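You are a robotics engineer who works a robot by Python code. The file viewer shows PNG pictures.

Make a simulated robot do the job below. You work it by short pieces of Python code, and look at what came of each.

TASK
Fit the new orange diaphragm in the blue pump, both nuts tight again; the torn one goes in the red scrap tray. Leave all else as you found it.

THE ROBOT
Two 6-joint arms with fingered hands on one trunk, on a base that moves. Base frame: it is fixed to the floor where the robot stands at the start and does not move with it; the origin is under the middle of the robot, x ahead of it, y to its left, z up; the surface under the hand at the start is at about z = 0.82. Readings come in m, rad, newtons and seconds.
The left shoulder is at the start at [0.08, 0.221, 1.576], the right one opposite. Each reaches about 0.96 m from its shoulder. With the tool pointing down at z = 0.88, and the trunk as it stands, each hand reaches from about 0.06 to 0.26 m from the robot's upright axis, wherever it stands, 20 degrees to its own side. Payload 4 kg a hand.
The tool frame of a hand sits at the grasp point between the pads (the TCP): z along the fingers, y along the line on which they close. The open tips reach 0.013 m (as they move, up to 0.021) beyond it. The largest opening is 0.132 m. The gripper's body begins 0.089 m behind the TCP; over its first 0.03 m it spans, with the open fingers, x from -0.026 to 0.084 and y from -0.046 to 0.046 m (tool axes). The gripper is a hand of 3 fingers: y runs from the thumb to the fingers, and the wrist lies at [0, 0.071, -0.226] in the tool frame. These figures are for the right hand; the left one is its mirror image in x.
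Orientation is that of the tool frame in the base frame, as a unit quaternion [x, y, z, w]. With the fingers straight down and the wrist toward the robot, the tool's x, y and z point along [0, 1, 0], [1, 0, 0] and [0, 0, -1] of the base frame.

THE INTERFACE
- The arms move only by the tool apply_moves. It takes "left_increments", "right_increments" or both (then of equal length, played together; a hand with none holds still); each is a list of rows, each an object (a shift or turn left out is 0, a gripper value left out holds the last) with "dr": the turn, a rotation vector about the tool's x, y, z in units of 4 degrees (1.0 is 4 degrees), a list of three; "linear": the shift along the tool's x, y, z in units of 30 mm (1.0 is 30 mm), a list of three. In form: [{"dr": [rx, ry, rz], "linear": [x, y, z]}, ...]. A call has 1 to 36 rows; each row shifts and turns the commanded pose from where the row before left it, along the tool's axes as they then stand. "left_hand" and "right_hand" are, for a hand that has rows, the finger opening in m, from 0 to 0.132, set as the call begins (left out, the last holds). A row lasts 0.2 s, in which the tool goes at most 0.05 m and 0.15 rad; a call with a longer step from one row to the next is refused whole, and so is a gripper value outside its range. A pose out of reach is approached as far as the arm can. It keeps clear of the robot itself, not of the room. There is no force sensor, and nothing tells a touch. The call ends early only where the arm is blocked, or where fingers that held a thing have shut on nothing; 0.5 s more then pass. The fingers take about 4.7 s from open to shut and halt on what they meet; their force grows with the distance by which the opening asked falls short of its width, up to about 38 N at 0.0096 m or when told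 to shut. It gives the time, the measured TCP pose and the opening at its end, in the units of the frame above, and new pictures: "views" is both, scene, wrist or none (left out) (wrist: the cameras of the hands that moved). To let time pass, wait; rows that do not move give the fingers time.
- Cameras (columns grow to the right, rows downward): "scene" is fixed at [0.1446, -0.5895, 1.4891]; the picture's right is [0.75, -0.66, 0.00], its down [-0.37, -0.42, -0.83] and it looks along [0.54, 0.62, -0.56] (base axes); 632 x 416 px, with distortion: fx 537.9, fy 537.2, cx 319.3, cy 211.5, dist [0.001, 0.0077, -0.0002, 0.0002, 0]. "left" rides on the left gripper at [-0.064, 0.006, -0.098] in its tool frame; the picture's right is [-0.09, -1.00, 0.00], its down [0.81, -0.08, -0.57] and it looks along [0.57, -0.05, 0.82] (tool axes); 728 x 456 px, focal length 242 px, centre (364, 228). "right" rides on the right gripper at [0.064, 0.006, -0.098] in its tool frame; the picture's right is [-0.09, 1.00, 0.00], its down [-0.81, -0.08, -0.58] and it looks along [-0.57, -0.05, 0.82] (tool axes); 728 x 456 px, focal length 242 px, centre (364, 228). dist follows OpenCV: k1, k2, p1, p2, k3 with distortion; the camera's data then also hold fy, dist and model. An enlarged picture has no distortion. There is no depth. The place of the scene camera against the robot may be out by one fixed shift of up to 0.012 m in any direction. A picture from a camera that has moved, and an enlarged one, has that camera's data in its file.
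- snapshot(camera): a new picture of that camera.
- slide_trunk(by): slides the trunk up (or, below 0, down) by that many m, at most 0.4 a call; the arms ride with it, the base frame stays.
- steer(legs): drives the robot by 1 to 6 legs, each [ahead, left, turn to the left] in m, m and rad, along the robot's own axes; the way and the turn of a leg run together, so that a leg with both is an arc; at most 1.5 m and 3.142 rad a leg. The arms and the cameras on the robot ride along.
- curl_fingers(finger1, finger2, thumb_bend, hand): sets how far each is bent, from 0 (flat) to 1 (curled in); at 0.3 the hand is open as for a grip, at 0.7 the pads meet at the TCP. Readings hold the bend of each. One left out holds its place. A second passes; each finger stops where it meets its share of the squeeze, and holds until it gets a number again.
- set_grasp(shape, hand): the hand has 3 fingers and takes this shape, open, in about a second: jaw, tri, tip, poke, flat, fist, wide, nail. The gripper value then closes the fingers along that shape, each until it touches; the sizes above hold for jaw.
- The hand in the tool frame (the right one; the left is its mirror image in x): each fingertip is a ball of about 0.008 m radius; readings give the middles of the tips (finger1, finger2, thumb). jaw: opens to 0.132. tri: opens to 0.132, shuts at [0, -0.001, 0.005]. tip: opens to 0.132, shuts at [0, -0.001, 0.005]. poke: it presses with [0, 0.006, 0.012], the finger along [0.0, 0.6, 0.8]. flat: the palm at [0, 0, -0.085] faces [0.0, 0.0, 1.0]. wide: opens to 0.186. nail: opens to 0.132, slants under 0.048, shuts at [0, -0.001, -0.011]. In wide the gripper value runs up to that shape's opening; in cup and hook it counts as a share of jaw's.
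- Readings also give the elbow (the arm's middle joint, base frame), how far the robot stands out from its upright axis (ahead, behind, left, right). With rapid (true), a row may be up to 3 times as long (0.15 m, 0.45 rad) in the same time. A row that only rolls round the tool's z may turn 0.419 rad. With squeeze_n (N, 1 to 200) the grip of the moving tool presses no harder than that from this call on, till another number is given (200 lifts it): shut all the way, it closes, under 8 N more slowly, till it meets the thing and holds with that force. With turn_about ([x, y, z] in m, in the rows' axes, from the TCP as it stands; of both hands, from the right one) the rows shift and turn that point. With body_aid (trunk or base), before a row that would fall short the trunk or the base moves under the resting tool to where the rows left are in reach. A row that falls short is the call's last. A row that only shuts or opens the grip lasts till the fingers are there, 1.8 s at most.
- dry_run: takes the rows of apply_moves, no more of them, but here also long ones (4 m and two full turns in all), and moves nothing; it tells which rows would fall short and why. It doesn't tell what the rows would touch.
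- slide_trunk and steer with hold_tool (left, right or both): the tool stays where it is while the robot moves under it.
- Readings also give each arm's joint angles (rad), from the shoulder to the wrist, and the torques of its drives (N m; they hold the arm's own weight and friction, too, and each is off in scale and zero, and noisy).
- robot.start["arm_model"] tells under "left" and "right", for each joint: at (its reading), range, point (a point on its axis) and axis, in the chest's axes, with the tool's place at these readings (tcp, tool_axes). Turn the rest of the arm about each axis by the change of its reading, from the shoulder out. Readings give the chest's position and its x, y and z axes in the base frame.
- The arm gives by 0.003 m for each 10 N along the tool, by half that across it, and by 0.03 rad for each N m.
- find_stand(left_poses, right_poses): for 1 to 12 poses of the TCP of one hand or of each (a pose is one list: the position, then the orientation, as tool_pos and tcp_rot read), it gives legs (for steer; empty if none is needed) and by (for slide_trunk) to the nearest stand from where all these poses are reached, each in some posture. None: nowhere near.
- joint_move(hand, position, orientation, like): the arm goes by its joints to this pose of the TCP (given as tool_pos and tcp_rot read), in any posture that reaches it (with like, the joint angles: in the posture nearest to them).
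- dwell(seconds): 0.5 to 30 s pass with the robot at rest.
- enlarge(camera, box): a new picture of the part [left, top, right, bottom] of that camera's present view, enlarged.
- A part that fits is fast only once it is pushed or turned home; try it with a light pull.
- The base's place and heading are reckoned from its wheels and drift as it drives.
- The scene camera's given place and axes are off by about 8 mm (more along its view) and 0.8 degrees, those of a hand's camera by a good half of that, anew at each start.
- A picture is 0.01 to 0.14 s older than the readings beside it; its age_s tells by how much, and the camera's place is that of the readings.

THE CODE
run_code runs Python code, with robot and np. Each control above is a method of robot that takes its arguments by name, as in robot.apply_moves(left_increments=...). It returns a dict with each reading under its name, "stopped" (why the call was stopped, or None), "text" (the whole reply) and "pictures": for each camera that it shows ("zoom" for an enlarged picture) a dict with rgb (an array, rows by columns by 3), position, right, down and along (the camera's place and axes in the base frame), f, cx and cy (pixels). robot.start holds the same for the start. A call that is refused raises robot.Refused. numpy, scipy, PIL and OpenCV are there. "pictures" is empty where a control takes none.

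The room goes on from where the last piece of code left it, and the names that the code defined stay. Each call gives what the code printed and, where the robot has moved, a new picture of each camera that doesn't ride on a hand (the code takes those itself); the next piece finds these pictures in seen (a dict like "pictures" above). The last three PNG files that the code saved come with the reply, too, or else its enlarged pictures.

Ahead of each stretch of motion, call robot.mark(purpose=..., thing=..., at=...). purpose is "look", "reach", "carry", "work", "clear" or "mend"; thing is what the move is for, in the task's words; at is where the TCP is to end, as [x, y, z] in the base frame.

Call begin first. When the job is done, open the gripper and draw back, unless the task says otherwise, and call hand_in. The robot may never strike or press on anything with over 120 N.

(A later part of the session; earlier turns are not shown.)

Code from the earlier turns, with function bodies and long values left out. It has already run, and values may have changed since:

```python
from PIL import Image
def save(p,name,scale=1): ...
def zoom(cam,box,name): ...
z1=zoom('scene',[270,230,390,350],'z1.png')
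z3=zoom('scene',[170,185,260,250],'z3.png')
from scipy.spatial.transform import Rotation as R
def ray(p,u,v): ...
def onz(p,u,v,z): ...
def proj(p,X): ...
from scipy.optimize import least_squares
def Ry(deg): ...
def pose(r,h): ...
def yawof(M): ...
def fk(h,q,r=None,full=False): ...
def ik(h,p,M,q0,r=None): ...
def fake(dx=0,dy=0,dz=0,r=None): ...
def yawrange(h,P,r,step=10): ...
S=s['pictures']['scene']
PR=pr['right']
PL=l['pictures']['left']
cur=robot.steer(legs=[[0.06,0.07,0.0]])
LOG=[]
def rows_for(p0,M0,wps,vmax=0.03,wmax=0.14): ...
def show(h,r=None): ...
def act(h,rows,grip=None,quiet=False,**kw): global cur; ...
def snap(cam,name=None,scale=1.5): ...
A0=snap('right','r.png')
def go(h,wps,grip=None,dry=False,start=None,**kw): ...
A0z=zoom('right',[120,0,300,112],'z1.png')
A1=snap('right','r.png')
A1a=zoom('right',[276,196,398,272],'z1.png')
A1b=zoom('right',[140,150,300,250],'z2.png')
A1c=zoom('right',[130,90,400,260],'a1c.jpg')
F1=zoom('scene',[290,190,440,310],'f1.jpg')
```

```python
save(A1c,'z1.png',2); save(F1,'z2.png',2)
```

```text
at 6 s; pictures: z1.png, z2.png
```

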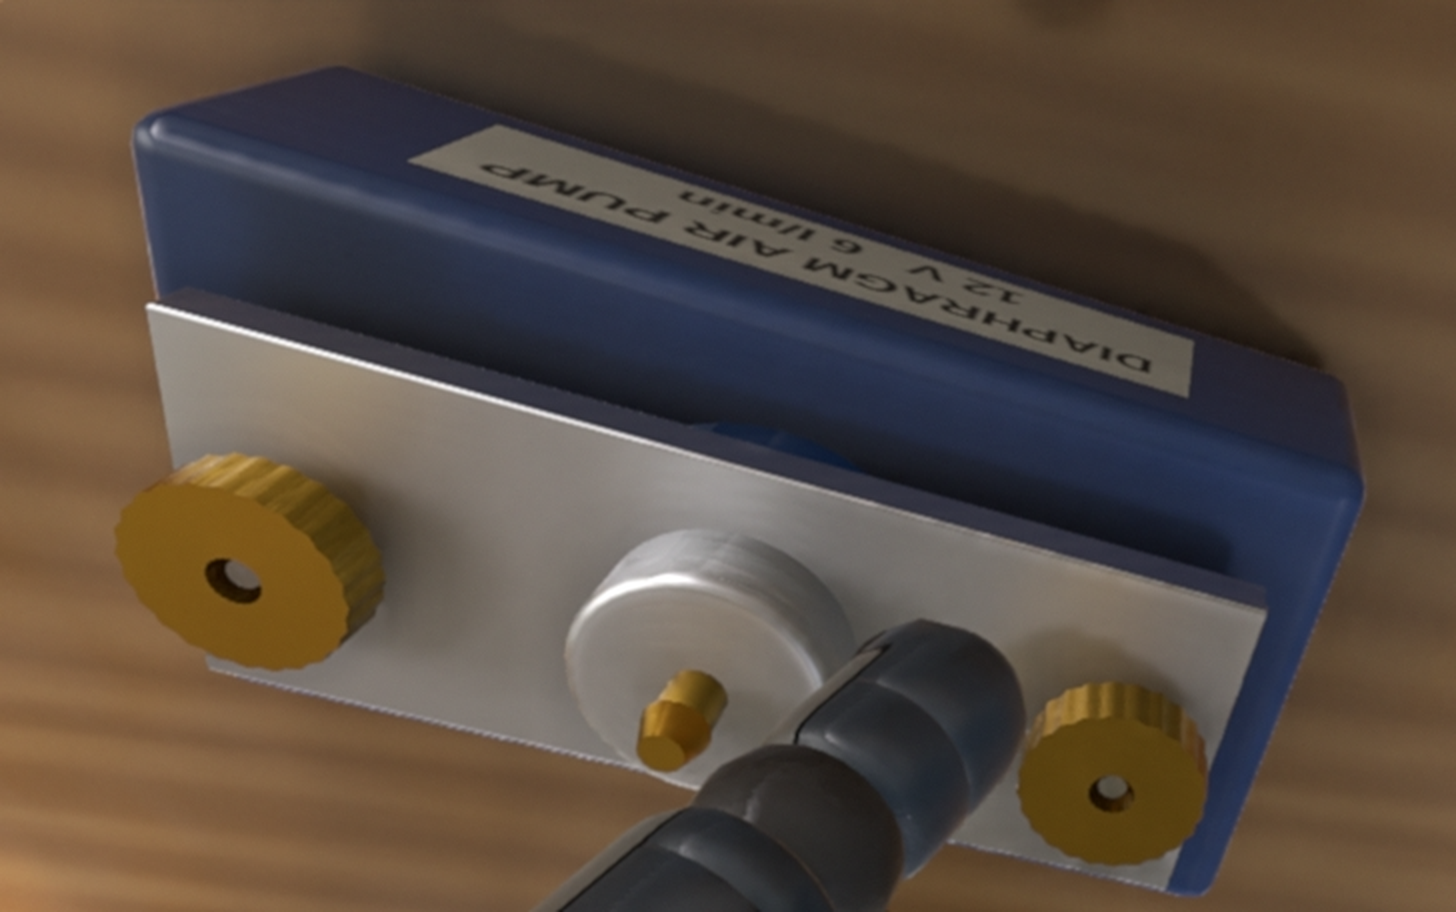

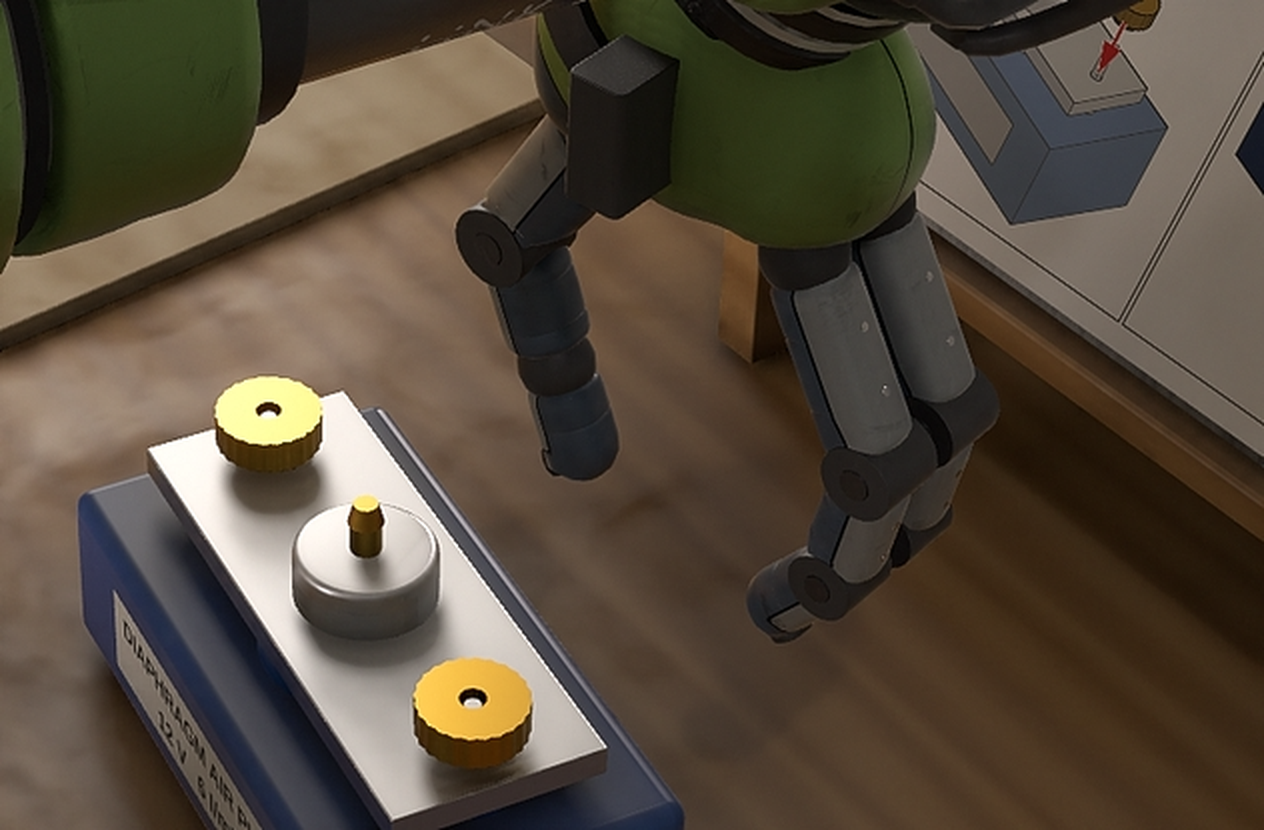

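```python
import cv2
def overlay(p,pts=(),curves=(),name='o.png',scale=2):
    im=cv2.resize(np.ascontiguousarray(p['rgb']).astype(np.uint8),None,fx=scale,fy=scale,interpolation=cv2.INTER_CUBIC)
    for X in pts:
        u=proj(p,X)*scale; cv2.drawMarker(im,(int(round(u[0])),int(round(u[1]))),(255,0,255),cv2.MARKER_CROSS,10,1)
    for c in curves:
        u=np.array([proj(p,X)*scale for X in c]); cv2.polylines(im,[np.round(u*16).astype(np.int32)],False,(0,255,0),1,cv2.LINE_AA,4)
    Image.fromarray(im).save(name)
def circ(c,r,n=(0,0,1)):
    n=np.array(n,float);n/=np.linalg.norm(n); a=np.cross(n,[1,0.1,0]);a/=np.linalg.norm(a);b=np.cross(n,a)
    return [np.array(c)+r*(np.cos(t)*a+np.sin(t)*b) for t in np.linspace(0,2*np.pi,49)]
def tipsW(r,h):
    p,M=pose(r,h); return [p+M@np.array(t) for t in r[h+'_fingertips']]
T1=zoom('right',[250,140,510,300],'t1.jpg'); T1r=cur
tw=tipsW(cur,'right')
overlay(T1,tw,[circ(t,.008,t-T1['position']) for t in tw],'o1.png')
overlay(F1,tw,[circ(t,.008,t-F1['position']) for t in tw],'o2.png')
def tri(obs):
    A=np.zeros((3,3));b=np.zeros(3)
    for p,u,v in obs:
        o,d=ray(p,u,v);Q=np.eye(3)-np.outer(d,d);A+=Q;b+=Q@o
    X=np.linalg.solve(A,b)
    return X,[round(float(np.linalg.norm(np.cross(X-ray(p,u,v)[0],ray(p,u,v)[1]))),4) for p,u,v in obs]
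print('near',tri([(A0z,228,75),(A1a,361,252)]),tri([(F1,236.2,348.7),(A1a,361,252)]))
print('far',tri([(F1,134,204.5),(A1b,149,220)]),'nip',tri([(F1,183,251.5),(A1b,511,366)]))
print('c',tri([(A0z,121,185),(A1a,421,359)]),tri([(A0z,506,244),(A1a,532,50)]))
```

```text
near (array([ 0.5812, -0.1445,  0.913 ]), [0.0011, 0.0011]) (array([ 0.5815, -0.1439,  0.9138]), [0.0004, 0.0004])
far (array([ 0.6112, -0.0411,  0.9165]), [0.0029, 0.0029]) nip (array([ 0.5967, -0.0927,  0.9285]), [0.0015, 0.0015])
c (array([ 0.55  , -0.1498,  0.8969]), [0.0011, 0.0011]) (array([ 0.6016, -0.1647,  0.8999]), [0.0016, 0.0016])
at 6 s; pictures: o1.png, o2.png
```

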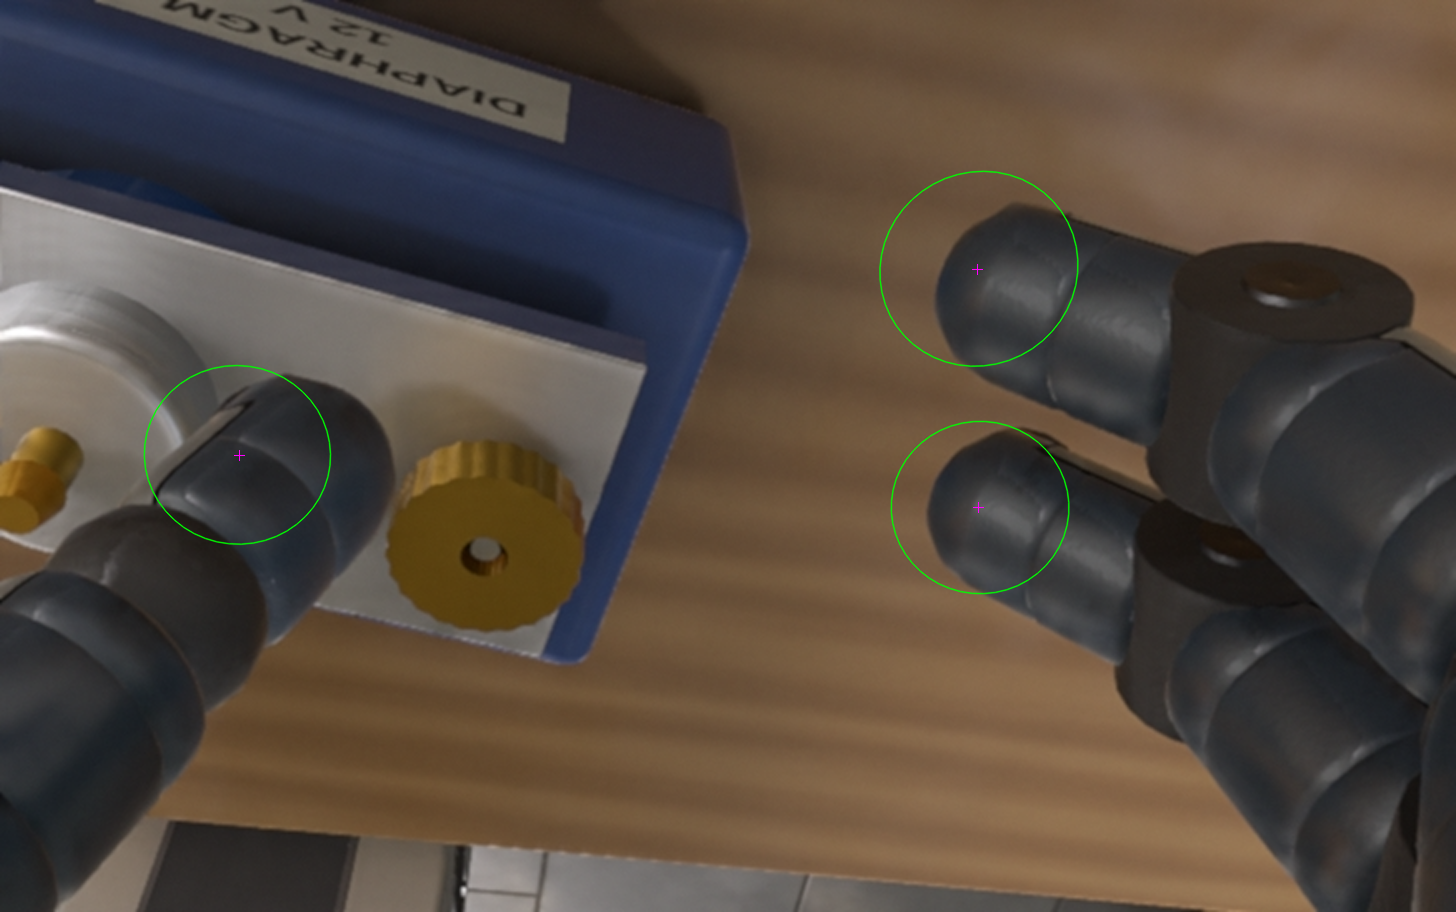

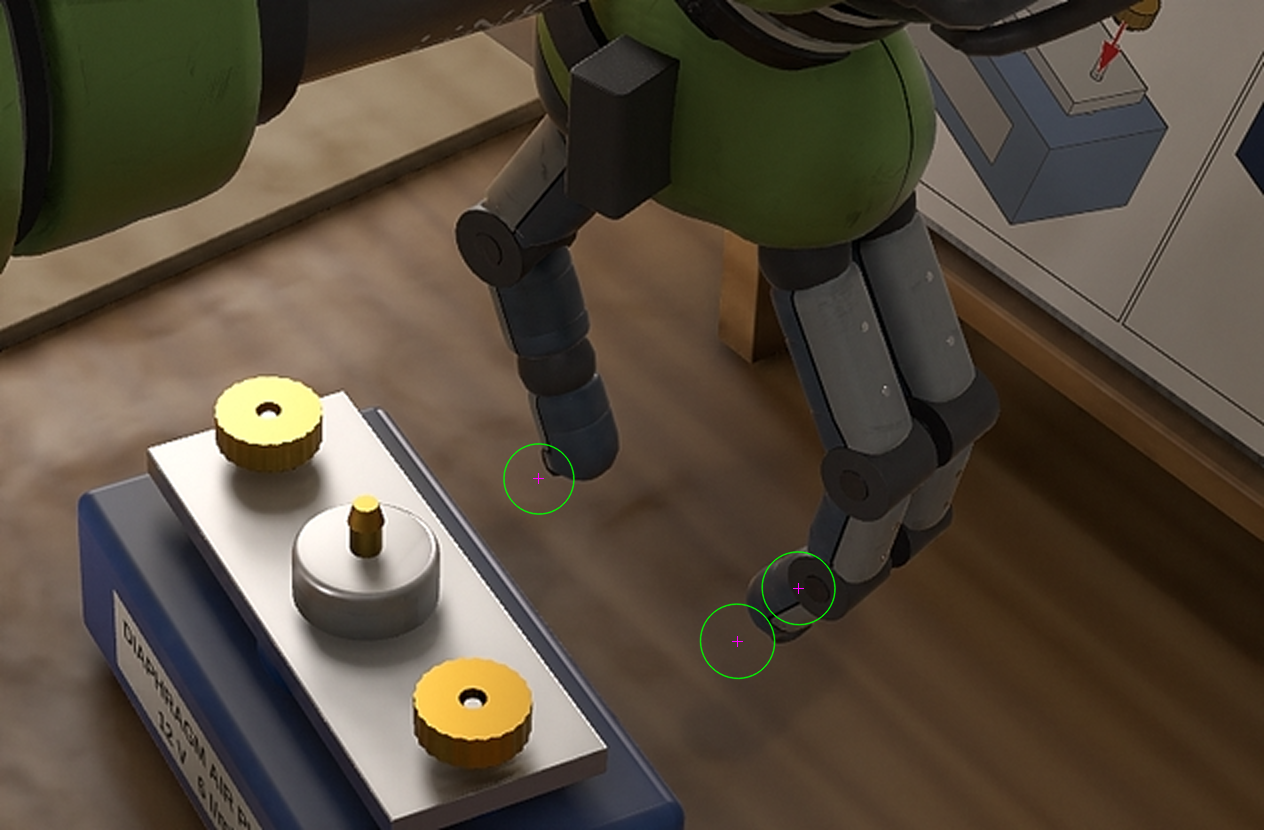

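```python
OBS=[]   # (cam, group, pic, u, v, name or fixed point, sigma_m)
def ob(cam,g,p,u,v,X,sig=0.0003): OBS.append((cam,g,p,u,v,X,sig))
def axes(p): 
    A=np.array([p['right'],p['down'],p['along']]).T; U,_,V=np.linalg.svd(A); return U@V
def corr(p,c,g=None):
    A=axes(p); q=dict(p); d=np.array(c,float)+(g if g is not None else 0)
    q['position']=np.array(p['position'])+A@d[:3]
    B=A@R.from_rotvec(d[3:]).as_matrix(); q['right'],q['down'],q['along']=B.T
    return q
CAL={k:np.zeros(6) for k in('right','left','scene')}; PT={}; GR={}
EXTRA=[]
def ba(verbose=True):
    names=sorted({o[5] for o in OBS if isinstance(o[5],str)}); gs=sorted({o[1] for o in OBS if o[1]})
    cams=list(CAL)
    for n in names:
        if n not in PT:
            o=[o for o in OBS if isinstance(o[5],str) and o[5]==n][0]; PT[n]=onz(o[2],o[3],o[4],.88)
    x0=np.r_[np.concatenate([CAL[c] for c in cams]),np.concatenate([PT[n] for n in names]),np.zeros(6*len(gs))]
    def un(x):
        return ({c:x[6*i:6*i+6] for i,c in enumerate(cams)},{n:x[18+3*i:21+3*i] for i,n in enumerate(names)},{g:x[18+3*len(names)+6*i:24+3*len(names)+6*i] for i,g in enumerate(gs)})
    def f(x):
        C,P,G=un(x);res=[]
        for cam,g,p,u,v,X,sig in OBS:
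            q=corr(p,C[cam],G.get(g)); Xw=P[X] if isinstance(X,str) else X
            dep=(Xw-q['position'])@q['along']
            res+=list((proj(q,Xw)-[u,v])/q['f']*dep/sig)
        for c in cams:
            res+=list(C[c][:3]/(.009 if c=='scene' else .003))+list(C[c][3:]/(.01 if c=='scene' else .006))
        for g in gs: res+=list(G[g][:3]/.0005)+list(G[g][3:]/.002)
        for e in EXTRA: res+=list(e(P))
        return np.array(res)
    s=least_squares(f,x0,x_scale=0.001); C,P,G=un(s.x); CAL.update(C);PT.update(P);GR.update(G)
    sd=np.sqrt(np.diag(np.linalg.pinv(s.jac.T@s.jac))); Cs,Ps,_=un(sd)
    if verbose:
        for c in cams: print(c,CAL[c],'+-',Cs[c][:3])
        for n in names: print(n,PT[n],'+-',Ps[n])
        rr=np.linalg.norm(s.fun[:2*len(OBS)].reshape(-1,2),axis=1); print('rms',np.sqrt((rr**2).mean()).round(2),'big',[(i,OBS[i][0],OBS[i][1],OBS[i][5] if isinstance(OBS[i][5],str) else 'tip',round(float(rr[i]),1)) for i in np.where(rr>2.2)[0]])
for t,(u,v) in zip(tw,[(1034,301),(1016,515),(302,464)]): ob('right',None,T1,u/2,v/2,t,.0007)
ob('scene',None,F1,292,222.5,tw[2],.001); ob('scene',None,F1,392,302,tw[1],.001)
for p,g,u,v,n in [(A0z,'A0',228,75,'n1'),(A0z,'A0',121,185,'cNR'),(A0z,'A0',506,244,'cFR'),(A1a,'A1',361,252,'n1'),(A1a,'A1',532,50,'cFR'),(A1a,'A1',421,359,'cNR'),(A1b,'A1',149,220,'n2'),(A1b,'A1',511,366,'nip'),(A1b,'A1',128,294,'cNL'),(A1c,'A1',73.5,152,'cFL')]: ob('right',g,p,u,v,n)
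for u,v,n in [(268,409,'n2'),(472.5,697.5,'n1'),(366,503,'nip'),(148,449,'cNL'),(343,391,'cFL'),(607,749,'cFR'),(393,821,'cNR')]: ob('scene',None,F1,u/2,v/2,n,.0004)
EXTRA.append(lambda P:[(P['n1'][2]-P['n2'][2])/.0004]+[(P[k][2]-P['cNR'][2])/.0004 for k in('cFR','cNL','cFL')]+list(((P['n1']+P['n2'])/2-P['nip'])[:2]/.0005))
ba()
```

```text
right [-0.0048 -0.0012 -0.0037  0.001   0.0033  0.0064] +- [0.0007 0.0007 0.0009]
left [-0. -0.  0. -0.  0. -0.] +- [0.003 0.003 0.003]
scene [-0.0099 -0.0002 -0.0021 -0.0092  0.      0.0058] +- [0.005  0.0046 0.0067]
cFL [ 0.6373 -0.0221  0.8892] +- [0.0009 0.0014 0.0011]
cFR [ 0.5953 -0.1603  0.889 ] +- [0.0006 0.0006 0.001 ]
cNL [ 0.5848 -0.0063  0.8893] +- [0.0011 0.0016 0.0011]
cNR [ 0.5425 -0.1444  0.8892] +- [0.0009 0.0008 0.0011]
n1 [ 0.5733 -0.1383  0.9031] +- [0.0008 0.0007 0.001 ]
n2 [ 0.6067 -0.028   0.9032] +- [0.0009 0.0013 0.001 ]
nip [ 0.5901 -0.0831  0.9168] +- [0.0008 0.0009 0.001 ]
rms 0.77 big [(np.int64(0), 'right', None, 'tip', 2.6)]
at 6 s; pictures: none, as the robot has not moved
```

```python
def C(p,cam,g=None): return corr(p,CAL[cam],GR.get(g))
def onplane(p,u,v,P0,n):
    o,d=ray(p,u,v); return o+d*((P0-o)@n)/(d@n)
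p,M=pose(T1r,'right')
def tl(pic,u,v,x): return M.T@(onplane(C(pic,'right'),u,v,p+M[:,0]*x,M[:,0])-p)
print('distal joint',tl(T1,1293/2,291/2,.021),tl(T1,1414/2,300/2,.021),tl(T1,1173/2,288/2,.021))
print('mid joint',tl(A1,830/1.5,360/1.5,.022),tl(A1,886/1.5,370/1.5,.022))
print('thumb distal',tl(T1,155/2,615/2,0),tl(T1,266/2,625/2,0),'thumb mid',tl(A1,302/1.5,440/1.5,.011))
q=C(A1c,'right','A1'); n1,n2,nip=PT['n1'],PT['n2'],PT['nip']; ez=np.array([0,0,1.])
cv=[circ(n1,.013),circ(n2,.013),circ(n1-.01*ez,.013),circ(n2-.01*ez,.013),circ(nip-.014*ez,.017),circ(nip-.028*ez,.017),circ(n1,.0032),circ(nip-.014*ez,.0035)]
overlay(q,[n1,n2,nip],cv,'o1.png'); overlay(C(F1,'scene'),[n1,n2,nip],cv,'o2.png')
print('stud top',tri([(C(A0z,'right','A0'),237,78),(C(A1a,'right','A1'),362,243)]))
Z1=C(z1,'scene')
print('pump corner',tri([(Z1,462,265),(C(A0z,'right','A0'),650,328),(q,1360/2,485/2)]))
print('bottom',tri([(Z1,459,333),(C(A0z,'right','A0'),704,310),(q,1342/2,380/2)]))
print('wood corner',tri([(C(S,'scene'),227,258),(C(A1,'right','A1'),153/1.5,345/1.5)]))
```

```text
distal joint [ 0.021   0.0447 -0.0156] [ 0.021   0.0516 -0.0183] [ 0.021   0.0372 -0.0136]
mid joint [ 0.022   0.0506 -0.0487] [ 0.022   0.0576 -0.0524]
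thumb distal [-0.     -0.0421 -0.0148] [-0.     -0.0324 -0.0172] thumb mid [ 0.011  -0.0537 -0.0487]
stud top (array([ 0.5722, -0.1381,  0.8997]), [0.0001, 0.0001])
pump corner (array([ 0.6077, -0.1742,  0.8724]), [0.0007, 0.0007, 0.0001])
bottom (array([ 0.6074, -0.1743,  0.8279]), [0.0003, 0.0003, 0.0003])
wood corner (array([0.5261, 0.1302, 0.8305]), [0.0005, 0.0005])
at 6 s; pictures: o1.png, o2.png
```

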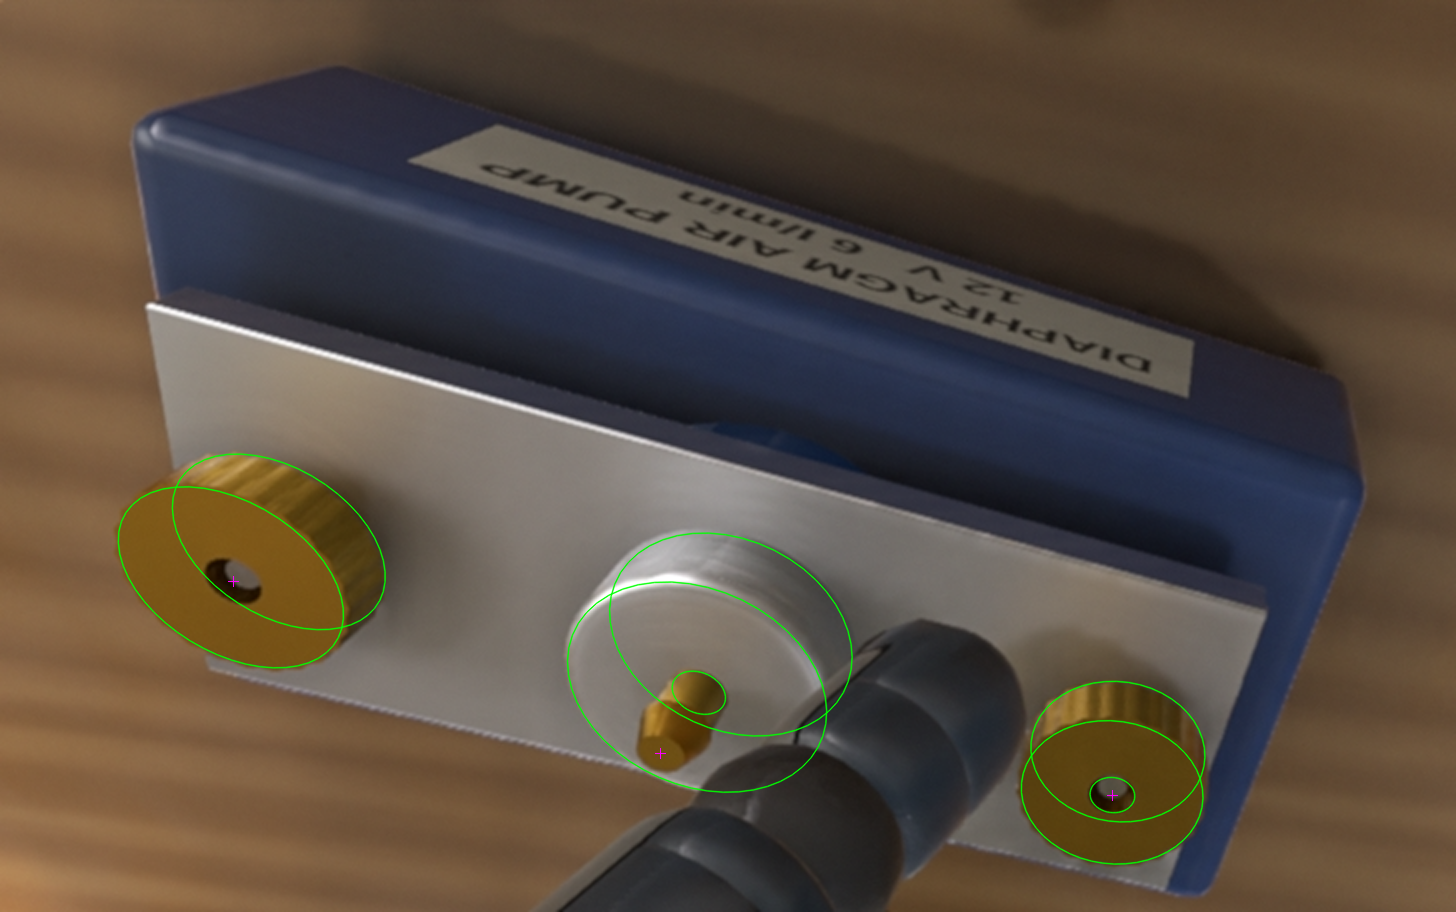

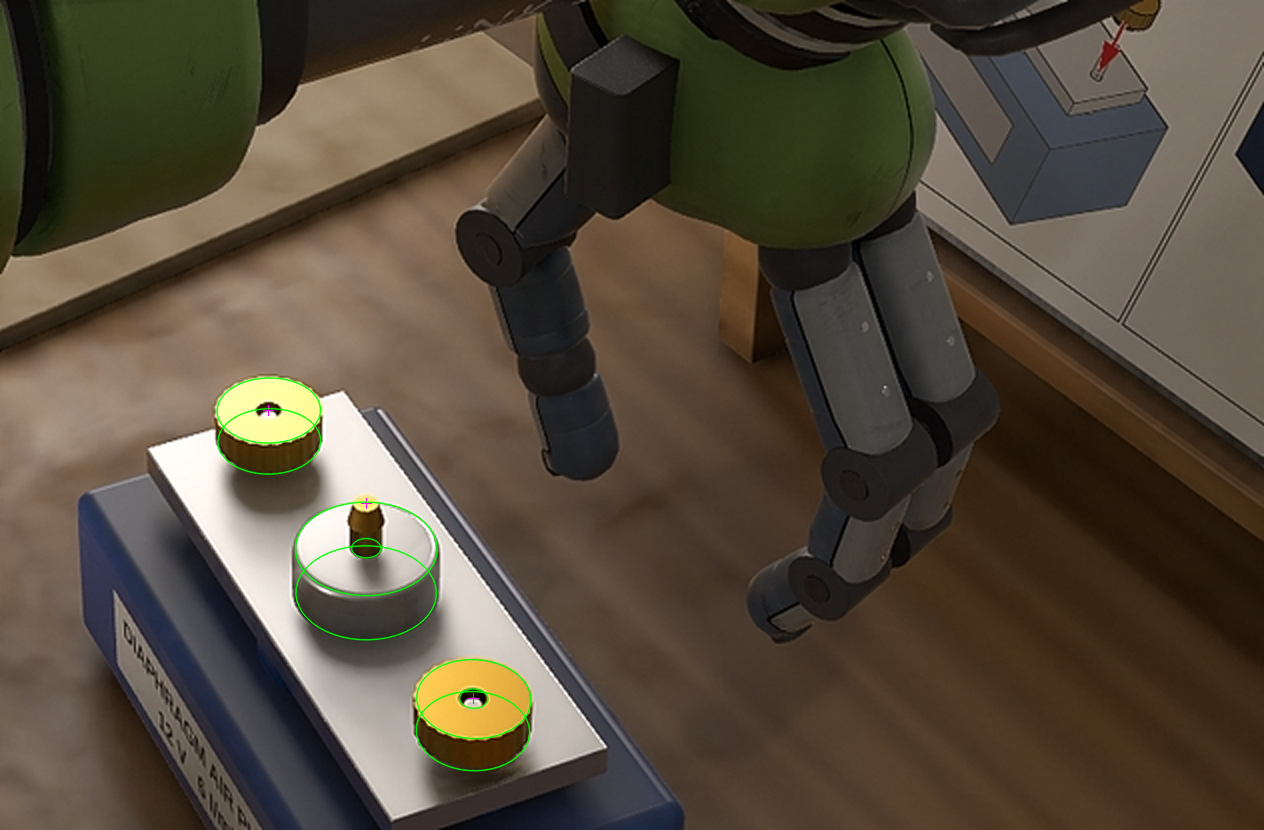

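```python
for dz in (0.012,0,-.01,-.02):
    r=fake(0,0,dz,cur)
    print(dz,[ (ik('right',np.r_[n[:2],.904],Ry(y),[0,.6,0,.8,0,-1.8,0],r)[0].round(2)) for n,y in ((n1,0),(n2,15))])
def dry(h,wps):
    p,M=pose(cur,h); rows=rows_for(p,M,wps,vmax=.3,wmax=.5); print(len(rows),robot.dry_run(**{h+'_increments':rows})['text'])
for n in (n1,n2):
    P=np.r_[n[:2],.904]
    dry('right',[(P,Ry(-150))]+[(P,Ry(y)) for y in range(-140,171,10)])
```

```text
0.012 [array([-0.02,  0.42,  0.  ,  0.87,  0.02, -1.99,  0.02]), array([-0.25,  0.71,  0.  ,  0.35, -0.  , -1.76, -0.01])]
0 [array([-0.02,  0.4 ,  0.  ,  0.94,  0.02, -2.04,  0.03]), array([-0.25,  0.64,  0.  ,  0.53, -0.  , -1.87, -0.01])]
-0.01 [array([-0.02,  0.39,  0.  ,  0.99,  0.02, -2.07,  0.03]), array([-0.25,  0.6 ,  0.  ,  0.63, -0.  , -1.93, -0.01])]
-0.02 [array([-0.02,  0.38,  0.  ,  1.03,  0.02, -2.11,  0.03]), array([-0.25,  0.58,  0.  ,  0.7 , -0.  , -1.98, -0.01])]
35 right hand would fall short: row 17, 18, 19, 20 (row 17: joint 5 at its end (1 is at the shoulder); short by 0.003 m and 0.105 rad; another posture of the arm reaches the last pose; with body_aid the robot looks for a place from which the rows are in reach)
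right fingertips at the last pose, as now bent (base frame): [[0.539, -0.146, 0.899], [0.543, -0.123, 0.899], [0.606, -0.146, 0.9]]
35 every row is in reach
right fingertips at the last pose, as now bent (base frame): [[0.573, -0.036, 0.899], [0.577, -0.013, 0.899], [0.64, -0.036, 0.9]]
at 6 s; pictures: scene
```

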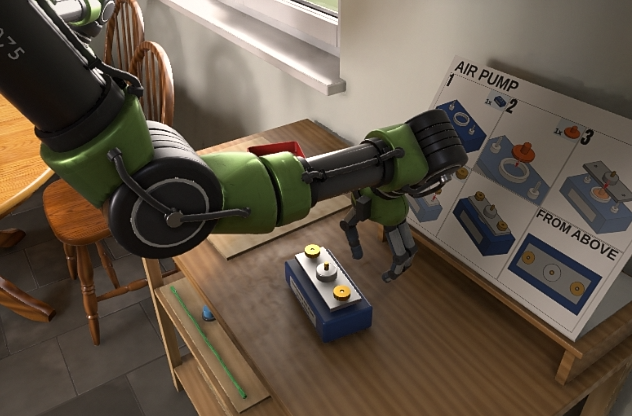

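```python
for dx in (-.02,-.03,-.04):
  for dy in (0,.04,.08):
    for dz in (0,.01):
        r=fake(dx,dy,dz,cur)
        a=ik('right',np.r_[n1[:2],.915],Ry(0),[0,.6,0,.8,0,-1.8,0],r); b=ik('right',np.r_[n2[:2],.904],Ry(10),[0,.6,0,.8,0,-1.8,0],r)
        print(dx,dy,dz,'near j6 %.3f'%a[0][5],'far elbow %.2f err %.4f'%(b[0][3],b[1]))
S2=C(S,'scene')
print('tray',[onz(S2,u/2,v/2,.86) for u,v in [(495,297),(594,283),(611,318),(507,332)]])
print('dia',onz(C(z3,'scene'),285,213,.837))
for dy in (0,.06):
 for dz in (0,-.06,-.12):
  r=fake(-.03,dy,dz,cur)
  for nm,P in (('pump',[.59,-.083,.89]),('tray',[.79,.34,.885]),('dia',[.565,.255,.85])):
    out=[]
    for y in range(-210,181,30):
        q0=np.array([0,.4,0,.9,0,-1.2,np.radians(y)])
        qq,e,mg=ik('left',np.array(P),Ry(y),q0,r)
        if e<1e-3 and mg>0.03 and qq[3]>.3: out.append((y,round(float(qq[3]),2)))
    print(dy,dz,nm,out)
```

```text
-0.02 0 0 near j6 -2.032 far elbow 0.21 err 0.0047
-0.02 0 0.01 near j6 -1.991 far elbow 0.21 err 0.0097
-0.02 0.04 0 near j6 -2.030 far elbow 0.29 err 0.0000
-0.02 0.04 0.01 near j6 -1.988 far elbow 0.21 err 0.0046
-0.02 0.08 0 near j6 -2.015 far elbow 0.44 err 0.0000
-0.02 0.08 0.01 near j6 -1.973 far elbow 0.21 err 0.0013
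-0.03 0 0 near j6 -2.005 far elbow 0.21 err 0.0109
-0.03 0 0.01 near j6 -1.960 far elbow 0.21 err 0.0158
-0.03 0.04 0 near j6 -2.002 far elbow 0.21 err 0.0059
-0.03 0.04 0.01 near j6 -1.957 far elbow 0.21 err 0.0108
-0.03 0.08 0 near j6 -1.986 far elbow 0.21 err 0.0026
-0.03 0.08 0.01 near j6 -1.940 far elbow 0.21 err 0.0076
-0.04 0 0 near j6 -1.972 far elbow 0.21 err 0.0171
-0.04 0 0.01 near j6 -1.922 far elbow 0.21 err 0.0220
-0.04 0.04 0 near j6 -1.969 far elbow 0.21 err 0.0121
-0.04 0.04 0.01 near j6 -1.918 far elbow 0.21 err 0.0171
-0.04 0.08 0 near j6 -1.951 far elbow 0.21 err 0.0089
-0.04 0.08 0.01 near j6 -1.898 far elbow 0.21 err 0.0139
tray [array([0.7806, 0.4193, 0.86  ]), array([0.8953, 0.3664, 0.86  ]), array([0.8531, 0.2833, 0.86  ]), array([0.7411, 0.339 , 0.86  ])]
dia [0.5675 0.2546 0.837 ]
0 0 pump [(-210, 0.56), (120, 0.49)]
0 0 tray []
0 0 dia [(-150, 1.16), (-120, 1.03), (-90, 0.84), (-60, 0.58), (60, 0.67), (90, 0.9), (120, 1.08), (150, 1.18)]
0 -0.06 pump [(-210, 0.95), (-180, 0.84), (-150, 0.55), (90, 0.74), (120, 0.92)]
0 -0.06 tray []
0 -0.06 dia [(-150, 1.41), (-120, 1.3), (-90, 1.15), (-60, 0.99), (-30, 0.86), (30, 0.89), (60, 1.03), (90, 1.2), (120, 1.34), (150, 1.43)]
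0 -0.12 pump [(-210, 1.18), (-180, 1.09), (-150, 0.9), (-120, 0.55), (60, 0.76), (90, 1.01), (120, 1.15)]
0 -0.12 tray [(-150, 0.55), (150, 0.46)]
0 -0.12 dia [(-150, 1.6), (-120, 1.5), (-90, 1.37), (60, 1.27), (90, 1.41), (120, 1.54), (150, 1.62)]
0.06 0 pump []
0.06 0 tray []
0.06 0 dia [(-180, 1.17), (-150, 1.1), (-120, 0.95), (-90, 0.72), (-60, 0.34), (60, 0.66), (90, 0.91), (120, 1.07), (150, 1.16)]
0.06 -0.06 pump [(-210, 0.64), (-180, 0.32), (120, 0.61)]
0.06 -0.06 tray []
0.06 -0.06 dia [(-180, 1.42), (-150, 1.35), (-120, 1.23), (-90, 1.07), (-60, 0.9), (-30, 0.77), (0, 0.76), (30, 0.87), (60, 1.03), (90, 1.2), (120, 1.33), (150, 1.41)]
0.06 -0.12 pump [(-210, 0.95), (-180, 0.82), (-150, 0.43), (90, 0.77), (120, 0.94)]
0.06 -0.12 tray [(-150, 0.53), (150, 0.55)]
0.06 -0.12 dia [(-180, 1.62), (-150, 1.56), (-120, 1.44), (-90, 1.3), (60, 1.27), (90, 1.41), (120, 1.54), (150, 1.61)]
at 6 s; pictures: none, as the robot has not moved
```

```python
robot.mark(purpose='reach',thing='near nut',at=[0.573,-0.138,0.904])
cur=robot.steer(legs=[[-0.035,0,0]]); show('right'); print(cur['robot x, y, heading'])
P=np.r_[n1[:2],.915]
dry('right',[(P,Ry(-153))]+[(P,Ry(y)) for y in range(-140,171,10)])
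go('right',[(np.r_[n1[:2],.926],Ry(-153))],grip=0.033)
A2=snap('right','r.png'); A2r=cur
A2a=zoom('right',[274,130,474,255],'z1.png')
A2b=zoom('right',[130,130,450,330],'z2.png')
```

```text
t 7.4 right [ 0.589  -0.1612  0.9505] yaw -83.8 z-axis [-0.006 -0.    -1.   ] w 0.0491 q [0.168, 0.328, 0.0, 1.194, 0.675, -1.71, 1.328] chest [0.0298, 0.0725, 1.5757] stop None
    tips [[0.0119, 0.0313, 0.0057], [-0.012, 0.0325, 0.0049], [0.0005, -0.034, 0.0041]] tq [1.55, 12.5, -1.76, 6.66, 0.08, -0.16, 0.21]
[0.0249, 0.0698, 0.001]
35 every row is in reach
right fingertips at the last pose, as now bent (base frame): [[0.537, -0.145, 0.912], [0.541, -0.121, 0.912], [0.604, -0.145, 0.913]]
t 10.6 right [ 0.5688 -0.1397  0.928 ] yaw -152.9 z-axis [ 0.007  0.    -1.   ] w 0.0322 q [0.059, 0.056, 0.0, 1.48, 0.417, -0.942, 2.468] chest [0.0262, 0.0715, 1.5744] stop None
    tips [[0.0121, 0.0237, 0.0054], [-0.0116, 0.0241, 0.0054], [-0.0001, -0.0266, 0.0042]] tq [2.22, 8.59, -1.62, 8.24, -0.02, 0.24, 0.01]
at 11 s; pictures: scene, r.png, z1.png, z2.png
```

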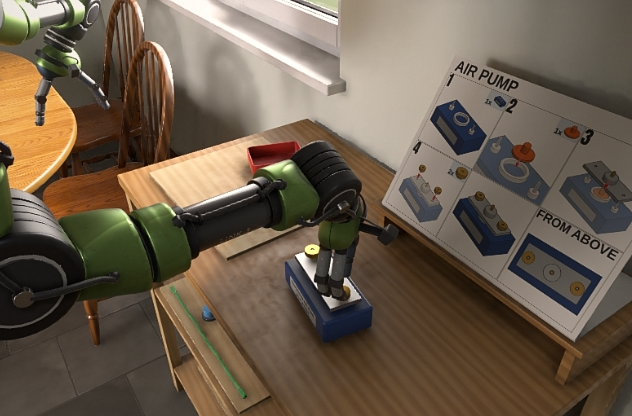

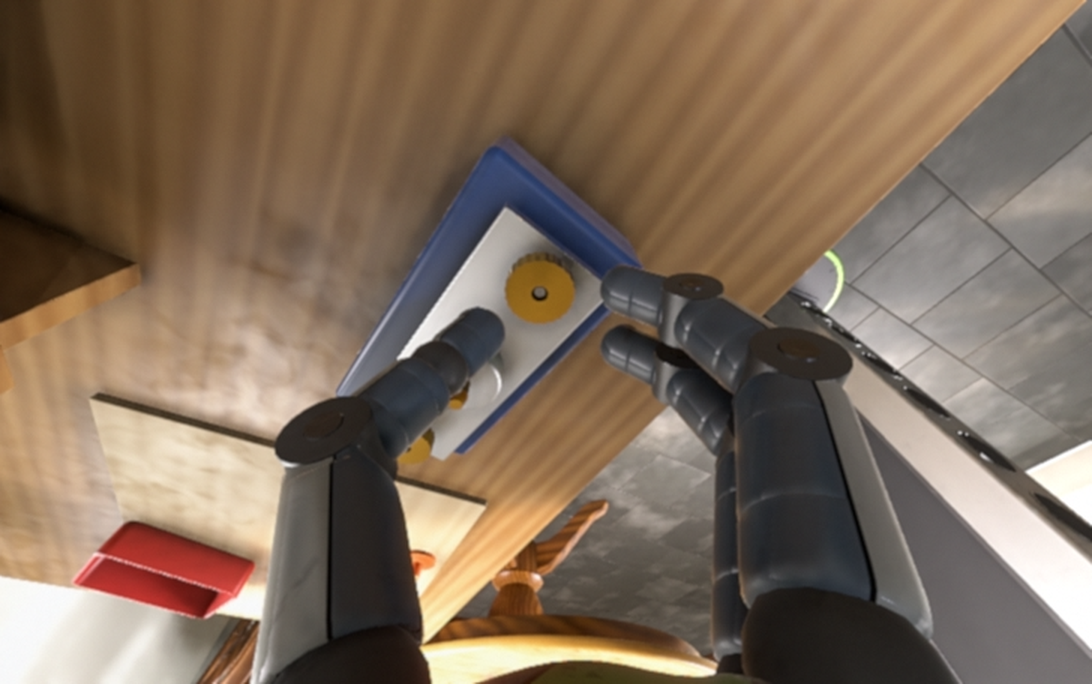

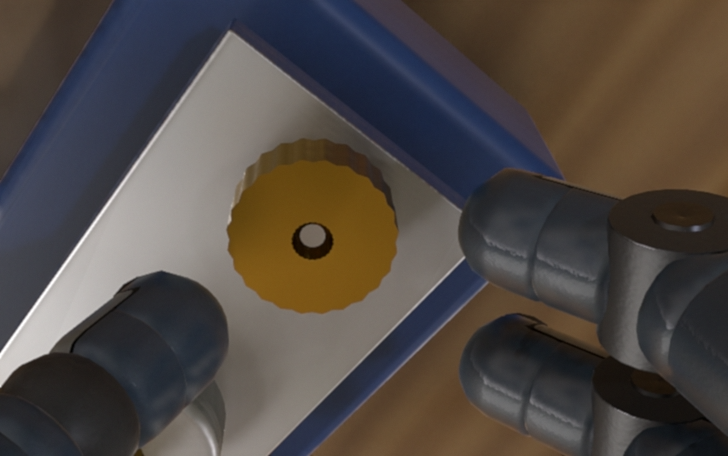

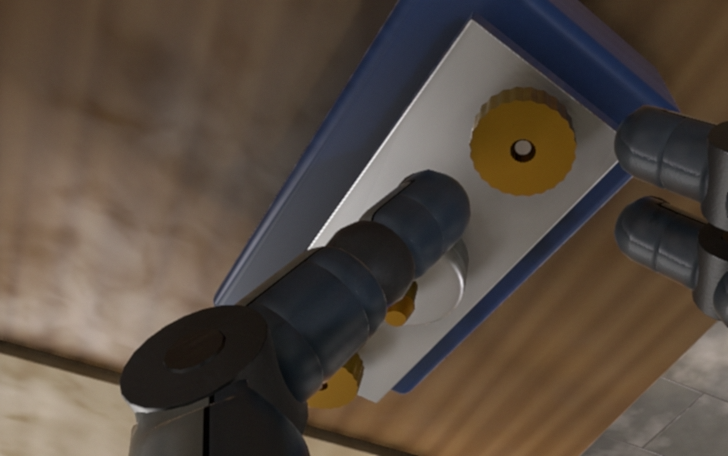

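```python
for nm,pic,r in (('start',PR,robot.start),('A0',A0,LOG[0]),('A1',A1,LOG[1]),('A1a',A1a,LOG[1]),('A2',A2,A2r),('A2a',A2a,A2r)):
    p,M=pose(r,'right')
    I={'chest axes':np.eye(3),'chest position':[0,0,0]}
    pf,Mf=fk('right',r['right_joint angles'],I)
    print(nm,M.T@(pic['position']-p),(M.T@pic['along']),'| tool-fk',p-pf,R.from_matrix(M@Mf.T).as_rotvec(),'chest',r['chest position'],r['robot x, y, heading'],'fk',pf,Mf[:,2],'cam-fk',pic['position']-pf-Mf@[.064,.006,-.098])
sn=robot.snapshot(camera='right'); print(sn.keys()); print(sn['text'])
```

```text
start [ 0.0633  0.0048 -0.0962] [-0.5715 -0.0543  0.8188] | tool-fk [0.0061 0.0007 1.5735] [-0.0034  0.0064 -0.0012] chest [0.0054, 0.001, 1.5759] [-0.0014, -0.0003, -0.002] fk [ 0.5979 -0.3137 -0.5992] [ 0.005  0.002 -1.   ] cam-fk [0.0055 0.0003 1.5714]
A0 [ 0.0617  0.0056 -0.0977] [-0.573  -0.0546  0.8177] | tool-fk [0.0644 0.0742 1.5725] [-0.0015  0.004   0.001 ] chest [0.0635, 0.0709, 1.5758] [0.0609, 0.0731, 0.0] fk [ 0.5962 -0.3112 -0.6012] [ 0.0025  0.0001 -1.    ] cam-fk [0.0641 0.0721 1.5721]
A1 [ 0.0634  0.0076 -0.0978] [-0.5726 -0.0515  0.8181] | tool-fk [0.0631 0.0737 1.5721] [-0.0018  0.0068  0.0002] chest [0.0632, 0.0719, 1.5757] [0.0609, 0.0731, 0.0] fk [ 0.558  -0.234  -0.6214] [ 0.0027  0.0036 -1.    ] cam-fk [0.0634 0.0722 1.5714]
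A1a [ 0.0634  0.0076 -0.0978] [-0.5726 -0.0515  0.8181] | tool-fk [0.0631 0.0737 1.5721] [-0.0018  0.0068  0.0002] chest [0.0632, 0.0719, 1.5757] [0.0609, 0.0731, 0.0] fk [ 0.558  -0.234  -0.6214] [ 0.0027  0.0036 -1.    ] cam-fk [0.0634 0.0722 1.5714]
A2 [ 0.0639  0.0063 -0.0963] [-0.5738 -0.0518  0.8173] | tool-fk [0.0278 0.0725 1.5734] [-0.004   0.0056  0.0022] chest [0.0262, 0.0715, 1.5744] [0.025, 0.0698, 0.001] fk [ 0.541  -0.2122 -0.6454] [ 0.0128  0.0042 -0.9999] cam-fk [0.0282 0.0728 1.5718]
A2a [ 0.0639  0.0063 -0.0963] [-0.5738 -0.0518  0.8173] | tool-fk [0.0278 0.0725 1.5734] [-0.004   0.0056  0.0022] chest [0.0262, 0.0715, 1.5744] [0.025, 0.0698, 0.001] fk [ 0.541  -0.2122 -0.6454] [ 0.0128  0.0042 -0.9999] cam-fk [0.0282 0.0728 1.5718]
dict_keys(['stopped', 'text', 'taken', 'pictures'])
taken
at 11 s; pictures: none, as the robot has not moved
```

```python
MNT={'right':[], 'left':[]}
def addm(h,pic,r):
    p,M=pose(r,h); MNT[h].append((M.T@(pic['position']-p),M.T@axes(pic)))
for pic,r in ((PR,robot.start),(A0,LOG[0]),(A1,LOG[1]),(A2,A2r)): addm('right',pic,r)
addm('left',PL,robot.start); addm('left',snap('left'),cur)
for h in MNT: print(h,np.mean([m[0] for m in MNT[h]],0),'\n',R.from_matrix([m[1] for m in MNT[h]]).mean().as_matrix().T)
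Ar=R.from_matrix([m[1] for m in MNT['right']]).mean().as_matrix()
Al=np.diag([-1,1,1])@Ar@np.diag([-1,1,1])
MOUNT={'right':(np.array([.0637,.006,-.0977]),Ar),'left':(np.array([-.0637,.006,-.0977]),Al)}
def cpose(h,pic=None):
    pic=pic or snap(h); t,A=MOUNT[h]; M=axes(pic)@A.T
    return np.array(pic['position'])-M@t,M
for pic in (PR,A0,A1,A2):
    p,M=cpose('right',pic); print(p,round(yawof(M),2),M[:,2])
p,M=cpose('left',PL); print(p,round(yawof(M),2),M[:,2])
# redo tip observations with steadier pose
def tipsC(h,pic,tips):
    p,M=cpose(h,pic); return [p+M@np.array(t) for t in tips]
tw=tipsC('right',T1,[[.012,.0319,.0053],[-.012,.0319,.0053],[0,-.0342,.0041]])
for i in range(3): OBS[i]=OBS[i][:5]+(tw[i],.0004)
OBS[3]=OBS[3][:5]+(tw[2],.001);OBS[4]=OBS[4][:5]+(tw[1],.001)
tw2=tipsC('right',A2a,[[.012,.0237,.0054],[-.012,.0237,.0054],[0,-.026,.0042]])
for t,(u,v) in zip(tw2,[(523,231),(517,369),(169,329)]): ob('right',None,A2a,u,v,t,.0005)
for p,u,v,n in [(A2a,312.5,241,'n1'),(A2a,229,30,'cFR'),(A2b,396,318.5,'nip'),(A2b,323,386,'n2'),(A2b,376,403,'cNL')]: ob('right','A2',p,u,v,n)
print('before',onz(C(A2a,'right'),312.5,241,.9031))
ba(); print(GR)
print('after',onz(C(A2a,'right'),312.5,241,PT['n1'][2]))
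overlay(C(A2a,'right'),tw2,[circ(t,.008,t-A2a['position']) for t in tw2]+[circ(PT['n1'],.013),circ(PT['n1']-.01*ez,.013)],'o1.png')
I2=zoom('scene',[385,95,565,270],'z3.png')
```

```text
right [ 0.0631  0.0061 -0.097 ] 
 [[-0.0915  0.9958  0.0005]
 [-0.8146 -0.0746 -0.5752]
 [-0.5728 -0.053   0.818 ]]
left [-0.0655  0.0058 -0.0972] 
 [[-0.0939 -0.9956 -0.0012]
 [ 0.8149 -0.0761 -0.5745]
 [ 0.5719 -0.0549  0.8185]]
[ 0.6026 -0.3133  0.9727] -0.1 [-0.0018 -0.0001 -1.    ]
[ 0.6599 -0.239   0.9713] -4.0 [-0.0039 -0.0014 -1.    ]
[ 0.6211 -0.1621  0.9507] -83.79 [-0.0037  0.0001 -1.    ]
[ 0.5685 -0.14    0.9267] -152.91 [ 0.0056  0.0009 -1.    ]
[0.4419 0.5928 0.9724] 0.09 [-0.0009 -0.0019 -1.    ]
before [ 0.5756 -0.1399  0.9031]
right [-0.0038 -0.0008 -0.0034  0.0017  0.0051  0.0008] +- [0.0006 0.0005 0.0006]
left [-0.  0. -0.  0.  0.  0.] +- [0.003 0.003 0.003]
scene [-0.0048  0.0022 -0.0008 -0.0078 -0.0056  0.0001] +- [0.0047 0.0044 0.0057]
cFL [ 0.6367 -0.0232  0.8892] +- [0.0007 0.0012 0.001 ]
cFR [ 0.5959 -0.1615  0.8891] +- [0.0004 0.0004 0.001 ]
cNL [ 0.5844 -0.0078  0.8893] +- [0.0007 0.0013 0.001 ]
cNR [ 0.543  -0.146   0.8892] +- [0.0007 0.0006 0.001 ]
n1 [ 0.5737 -0.1397  0.903 ] +- [0.0005 0.0005 0.0009]
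n2 [ 0.6056 -0.0291  0.9029] +- [0.0007 0.0011 0.0009]
nip [ 0.5899 -0.0845  0.9166] +- [0.0005 0.0007 0.0008]
rms 1.09 big [(np.int64(0), 'right', None, 'tip', 2.5), (np.int64(28), 'right', 'A2', 'n2', 2.3)]
{'A0': array([ 0.0005, -0.0006, -0.    ,  0.0014,  0.0015,  0.0015]), 'A1': array([ 0.0004,  0.0003,  0.0001, -0.0003,  0.0014, -0.0008]), 'A2': array([ 0.0003,  0.0003, -0.0001, -0.0005,  0.0003,  0.0013])}
after [ 0.5744 -0.1399  0.903 ]
at 11 s; pictures: o1.png, z3.png
```

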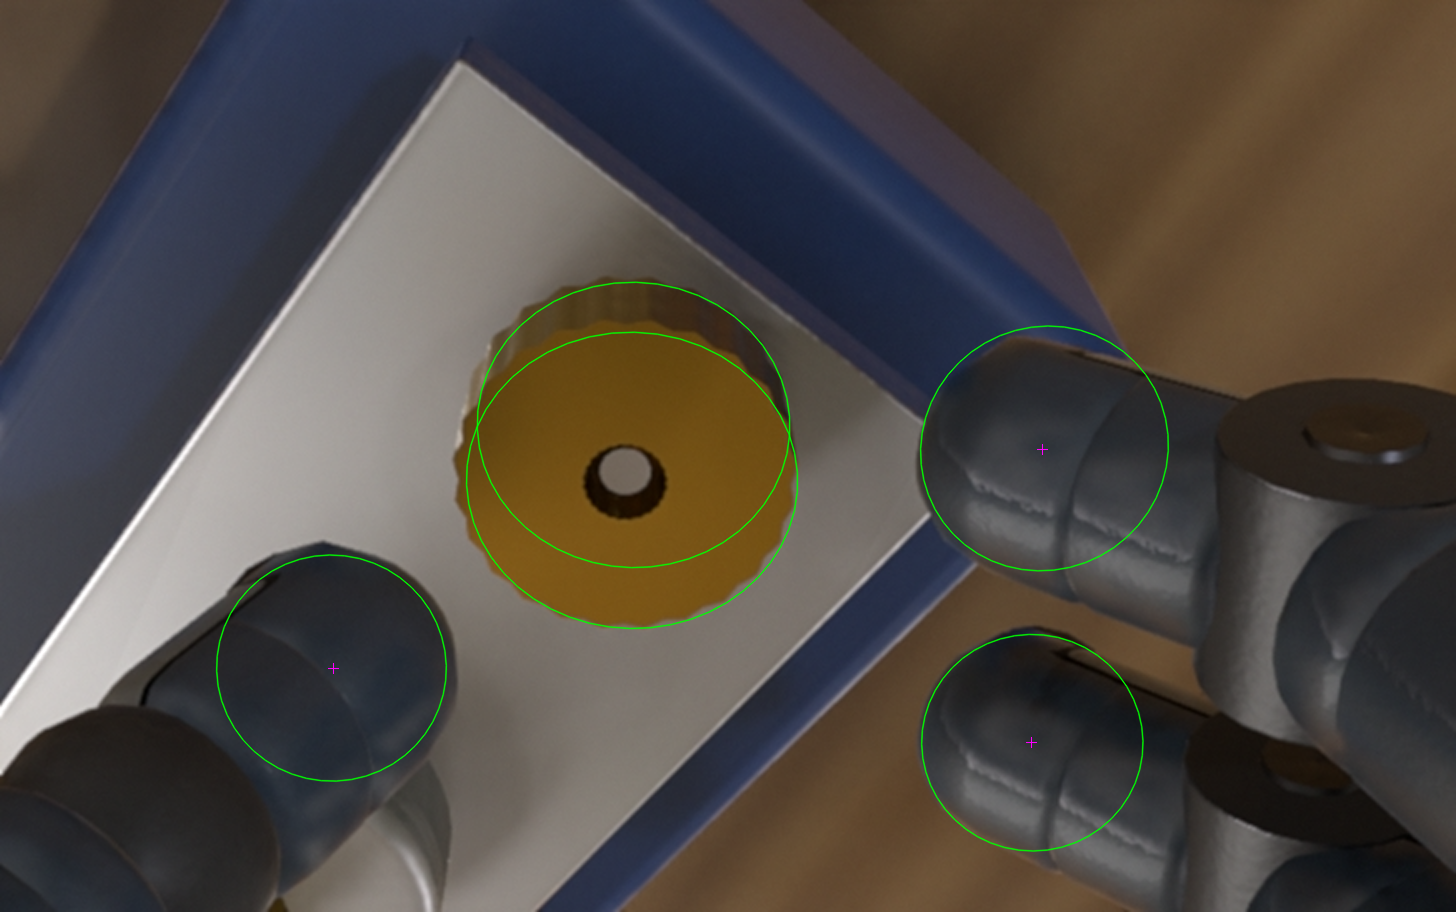

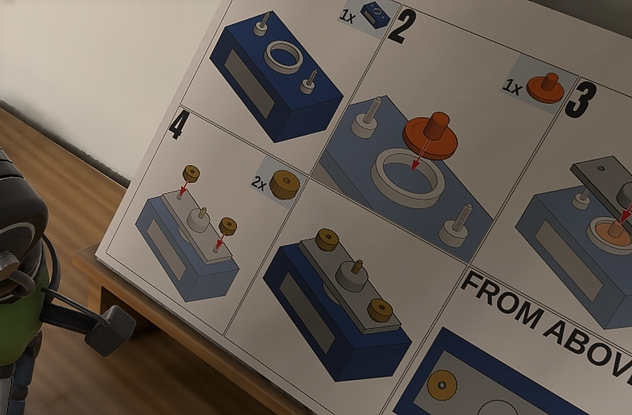

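```python
def go(h,wps,grip=None,dry=False,start=None,**kw):
    p,M=start or cpose(h); rows=rows_for(p,M,wps)
    return run(h,rows,grip,dry,**kw)
def run(h,rows,grip=None,dry=False,**kw):
    dk={k:v for k,v in kw.items() if k=='turn_about'}
    t=robot.dry_run(**{h+'_increments':rows},**dk)['text']
    if dry or 'every row is in reach' not in t:
        print('DRY',len(rows),t)
        if dry: return
        raise RuntimeError('not in reach')
    return act(h,rows,grip,**kw)
def show(h,r=None):
    r=r or cur
    p,M=cpose(h)
    print('t',r['t'],h,p,'yaw %.1f'%yawof(M),'z-axis',M[:,2].round(3),'w',r[h+'_grip_width'],'q',r[h+'_joint angles'],'chestz',r['chest position'][2],'stop',r['stopped'])
    print('    tips',r[h+'_fingertips'],'tq',r[h+'_joint torques'])
    extra=[x for x in r['text'].split('\n') if x.split(':')[0] not in r]
    if extra: print('   ',extra)
def intool(h,pic,X):
    p,M=cpose(h,pic); return M.T@(X-p)
N1=np.array([.5744,-.1399,.903]); OFF=np.array([0,.0012,0])
go('right',[(N1+[0,0,.014]-Ry(-153)@OFF,Ry(-153),.008),(N1+[0,0,.0012]-Ry(-153)@OFF,Ry(-153),.005)])
B=zoom('right',[294,160,444,254],'z1.png')
overlay(C(B,'right'),[N1],[circ(N1,.013),circ(N1,.0032)],'z1.png',1.5)
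```

```text
t 12.0 right [ 0.5758 -0.1388  0.9055] yaw -152.9 z-axis [-0.008  0.    -1.   ] w 0.0322 q [0.054, 0.094, 0.0, 1.37, 0.429, -0.89, 2.442] chestz 1.5744 stop None
    tips [[0.0121, 0.0237, 0.0054], [-0.0116, 0.0241, 0.0054], [-0.0001, -0.0266, 0.0042]] tq [2.57, 8.64, -2.27, 6.27, -0.1, 0.43, 0.12]
at 12 s; pictures: scene, z1.png
```

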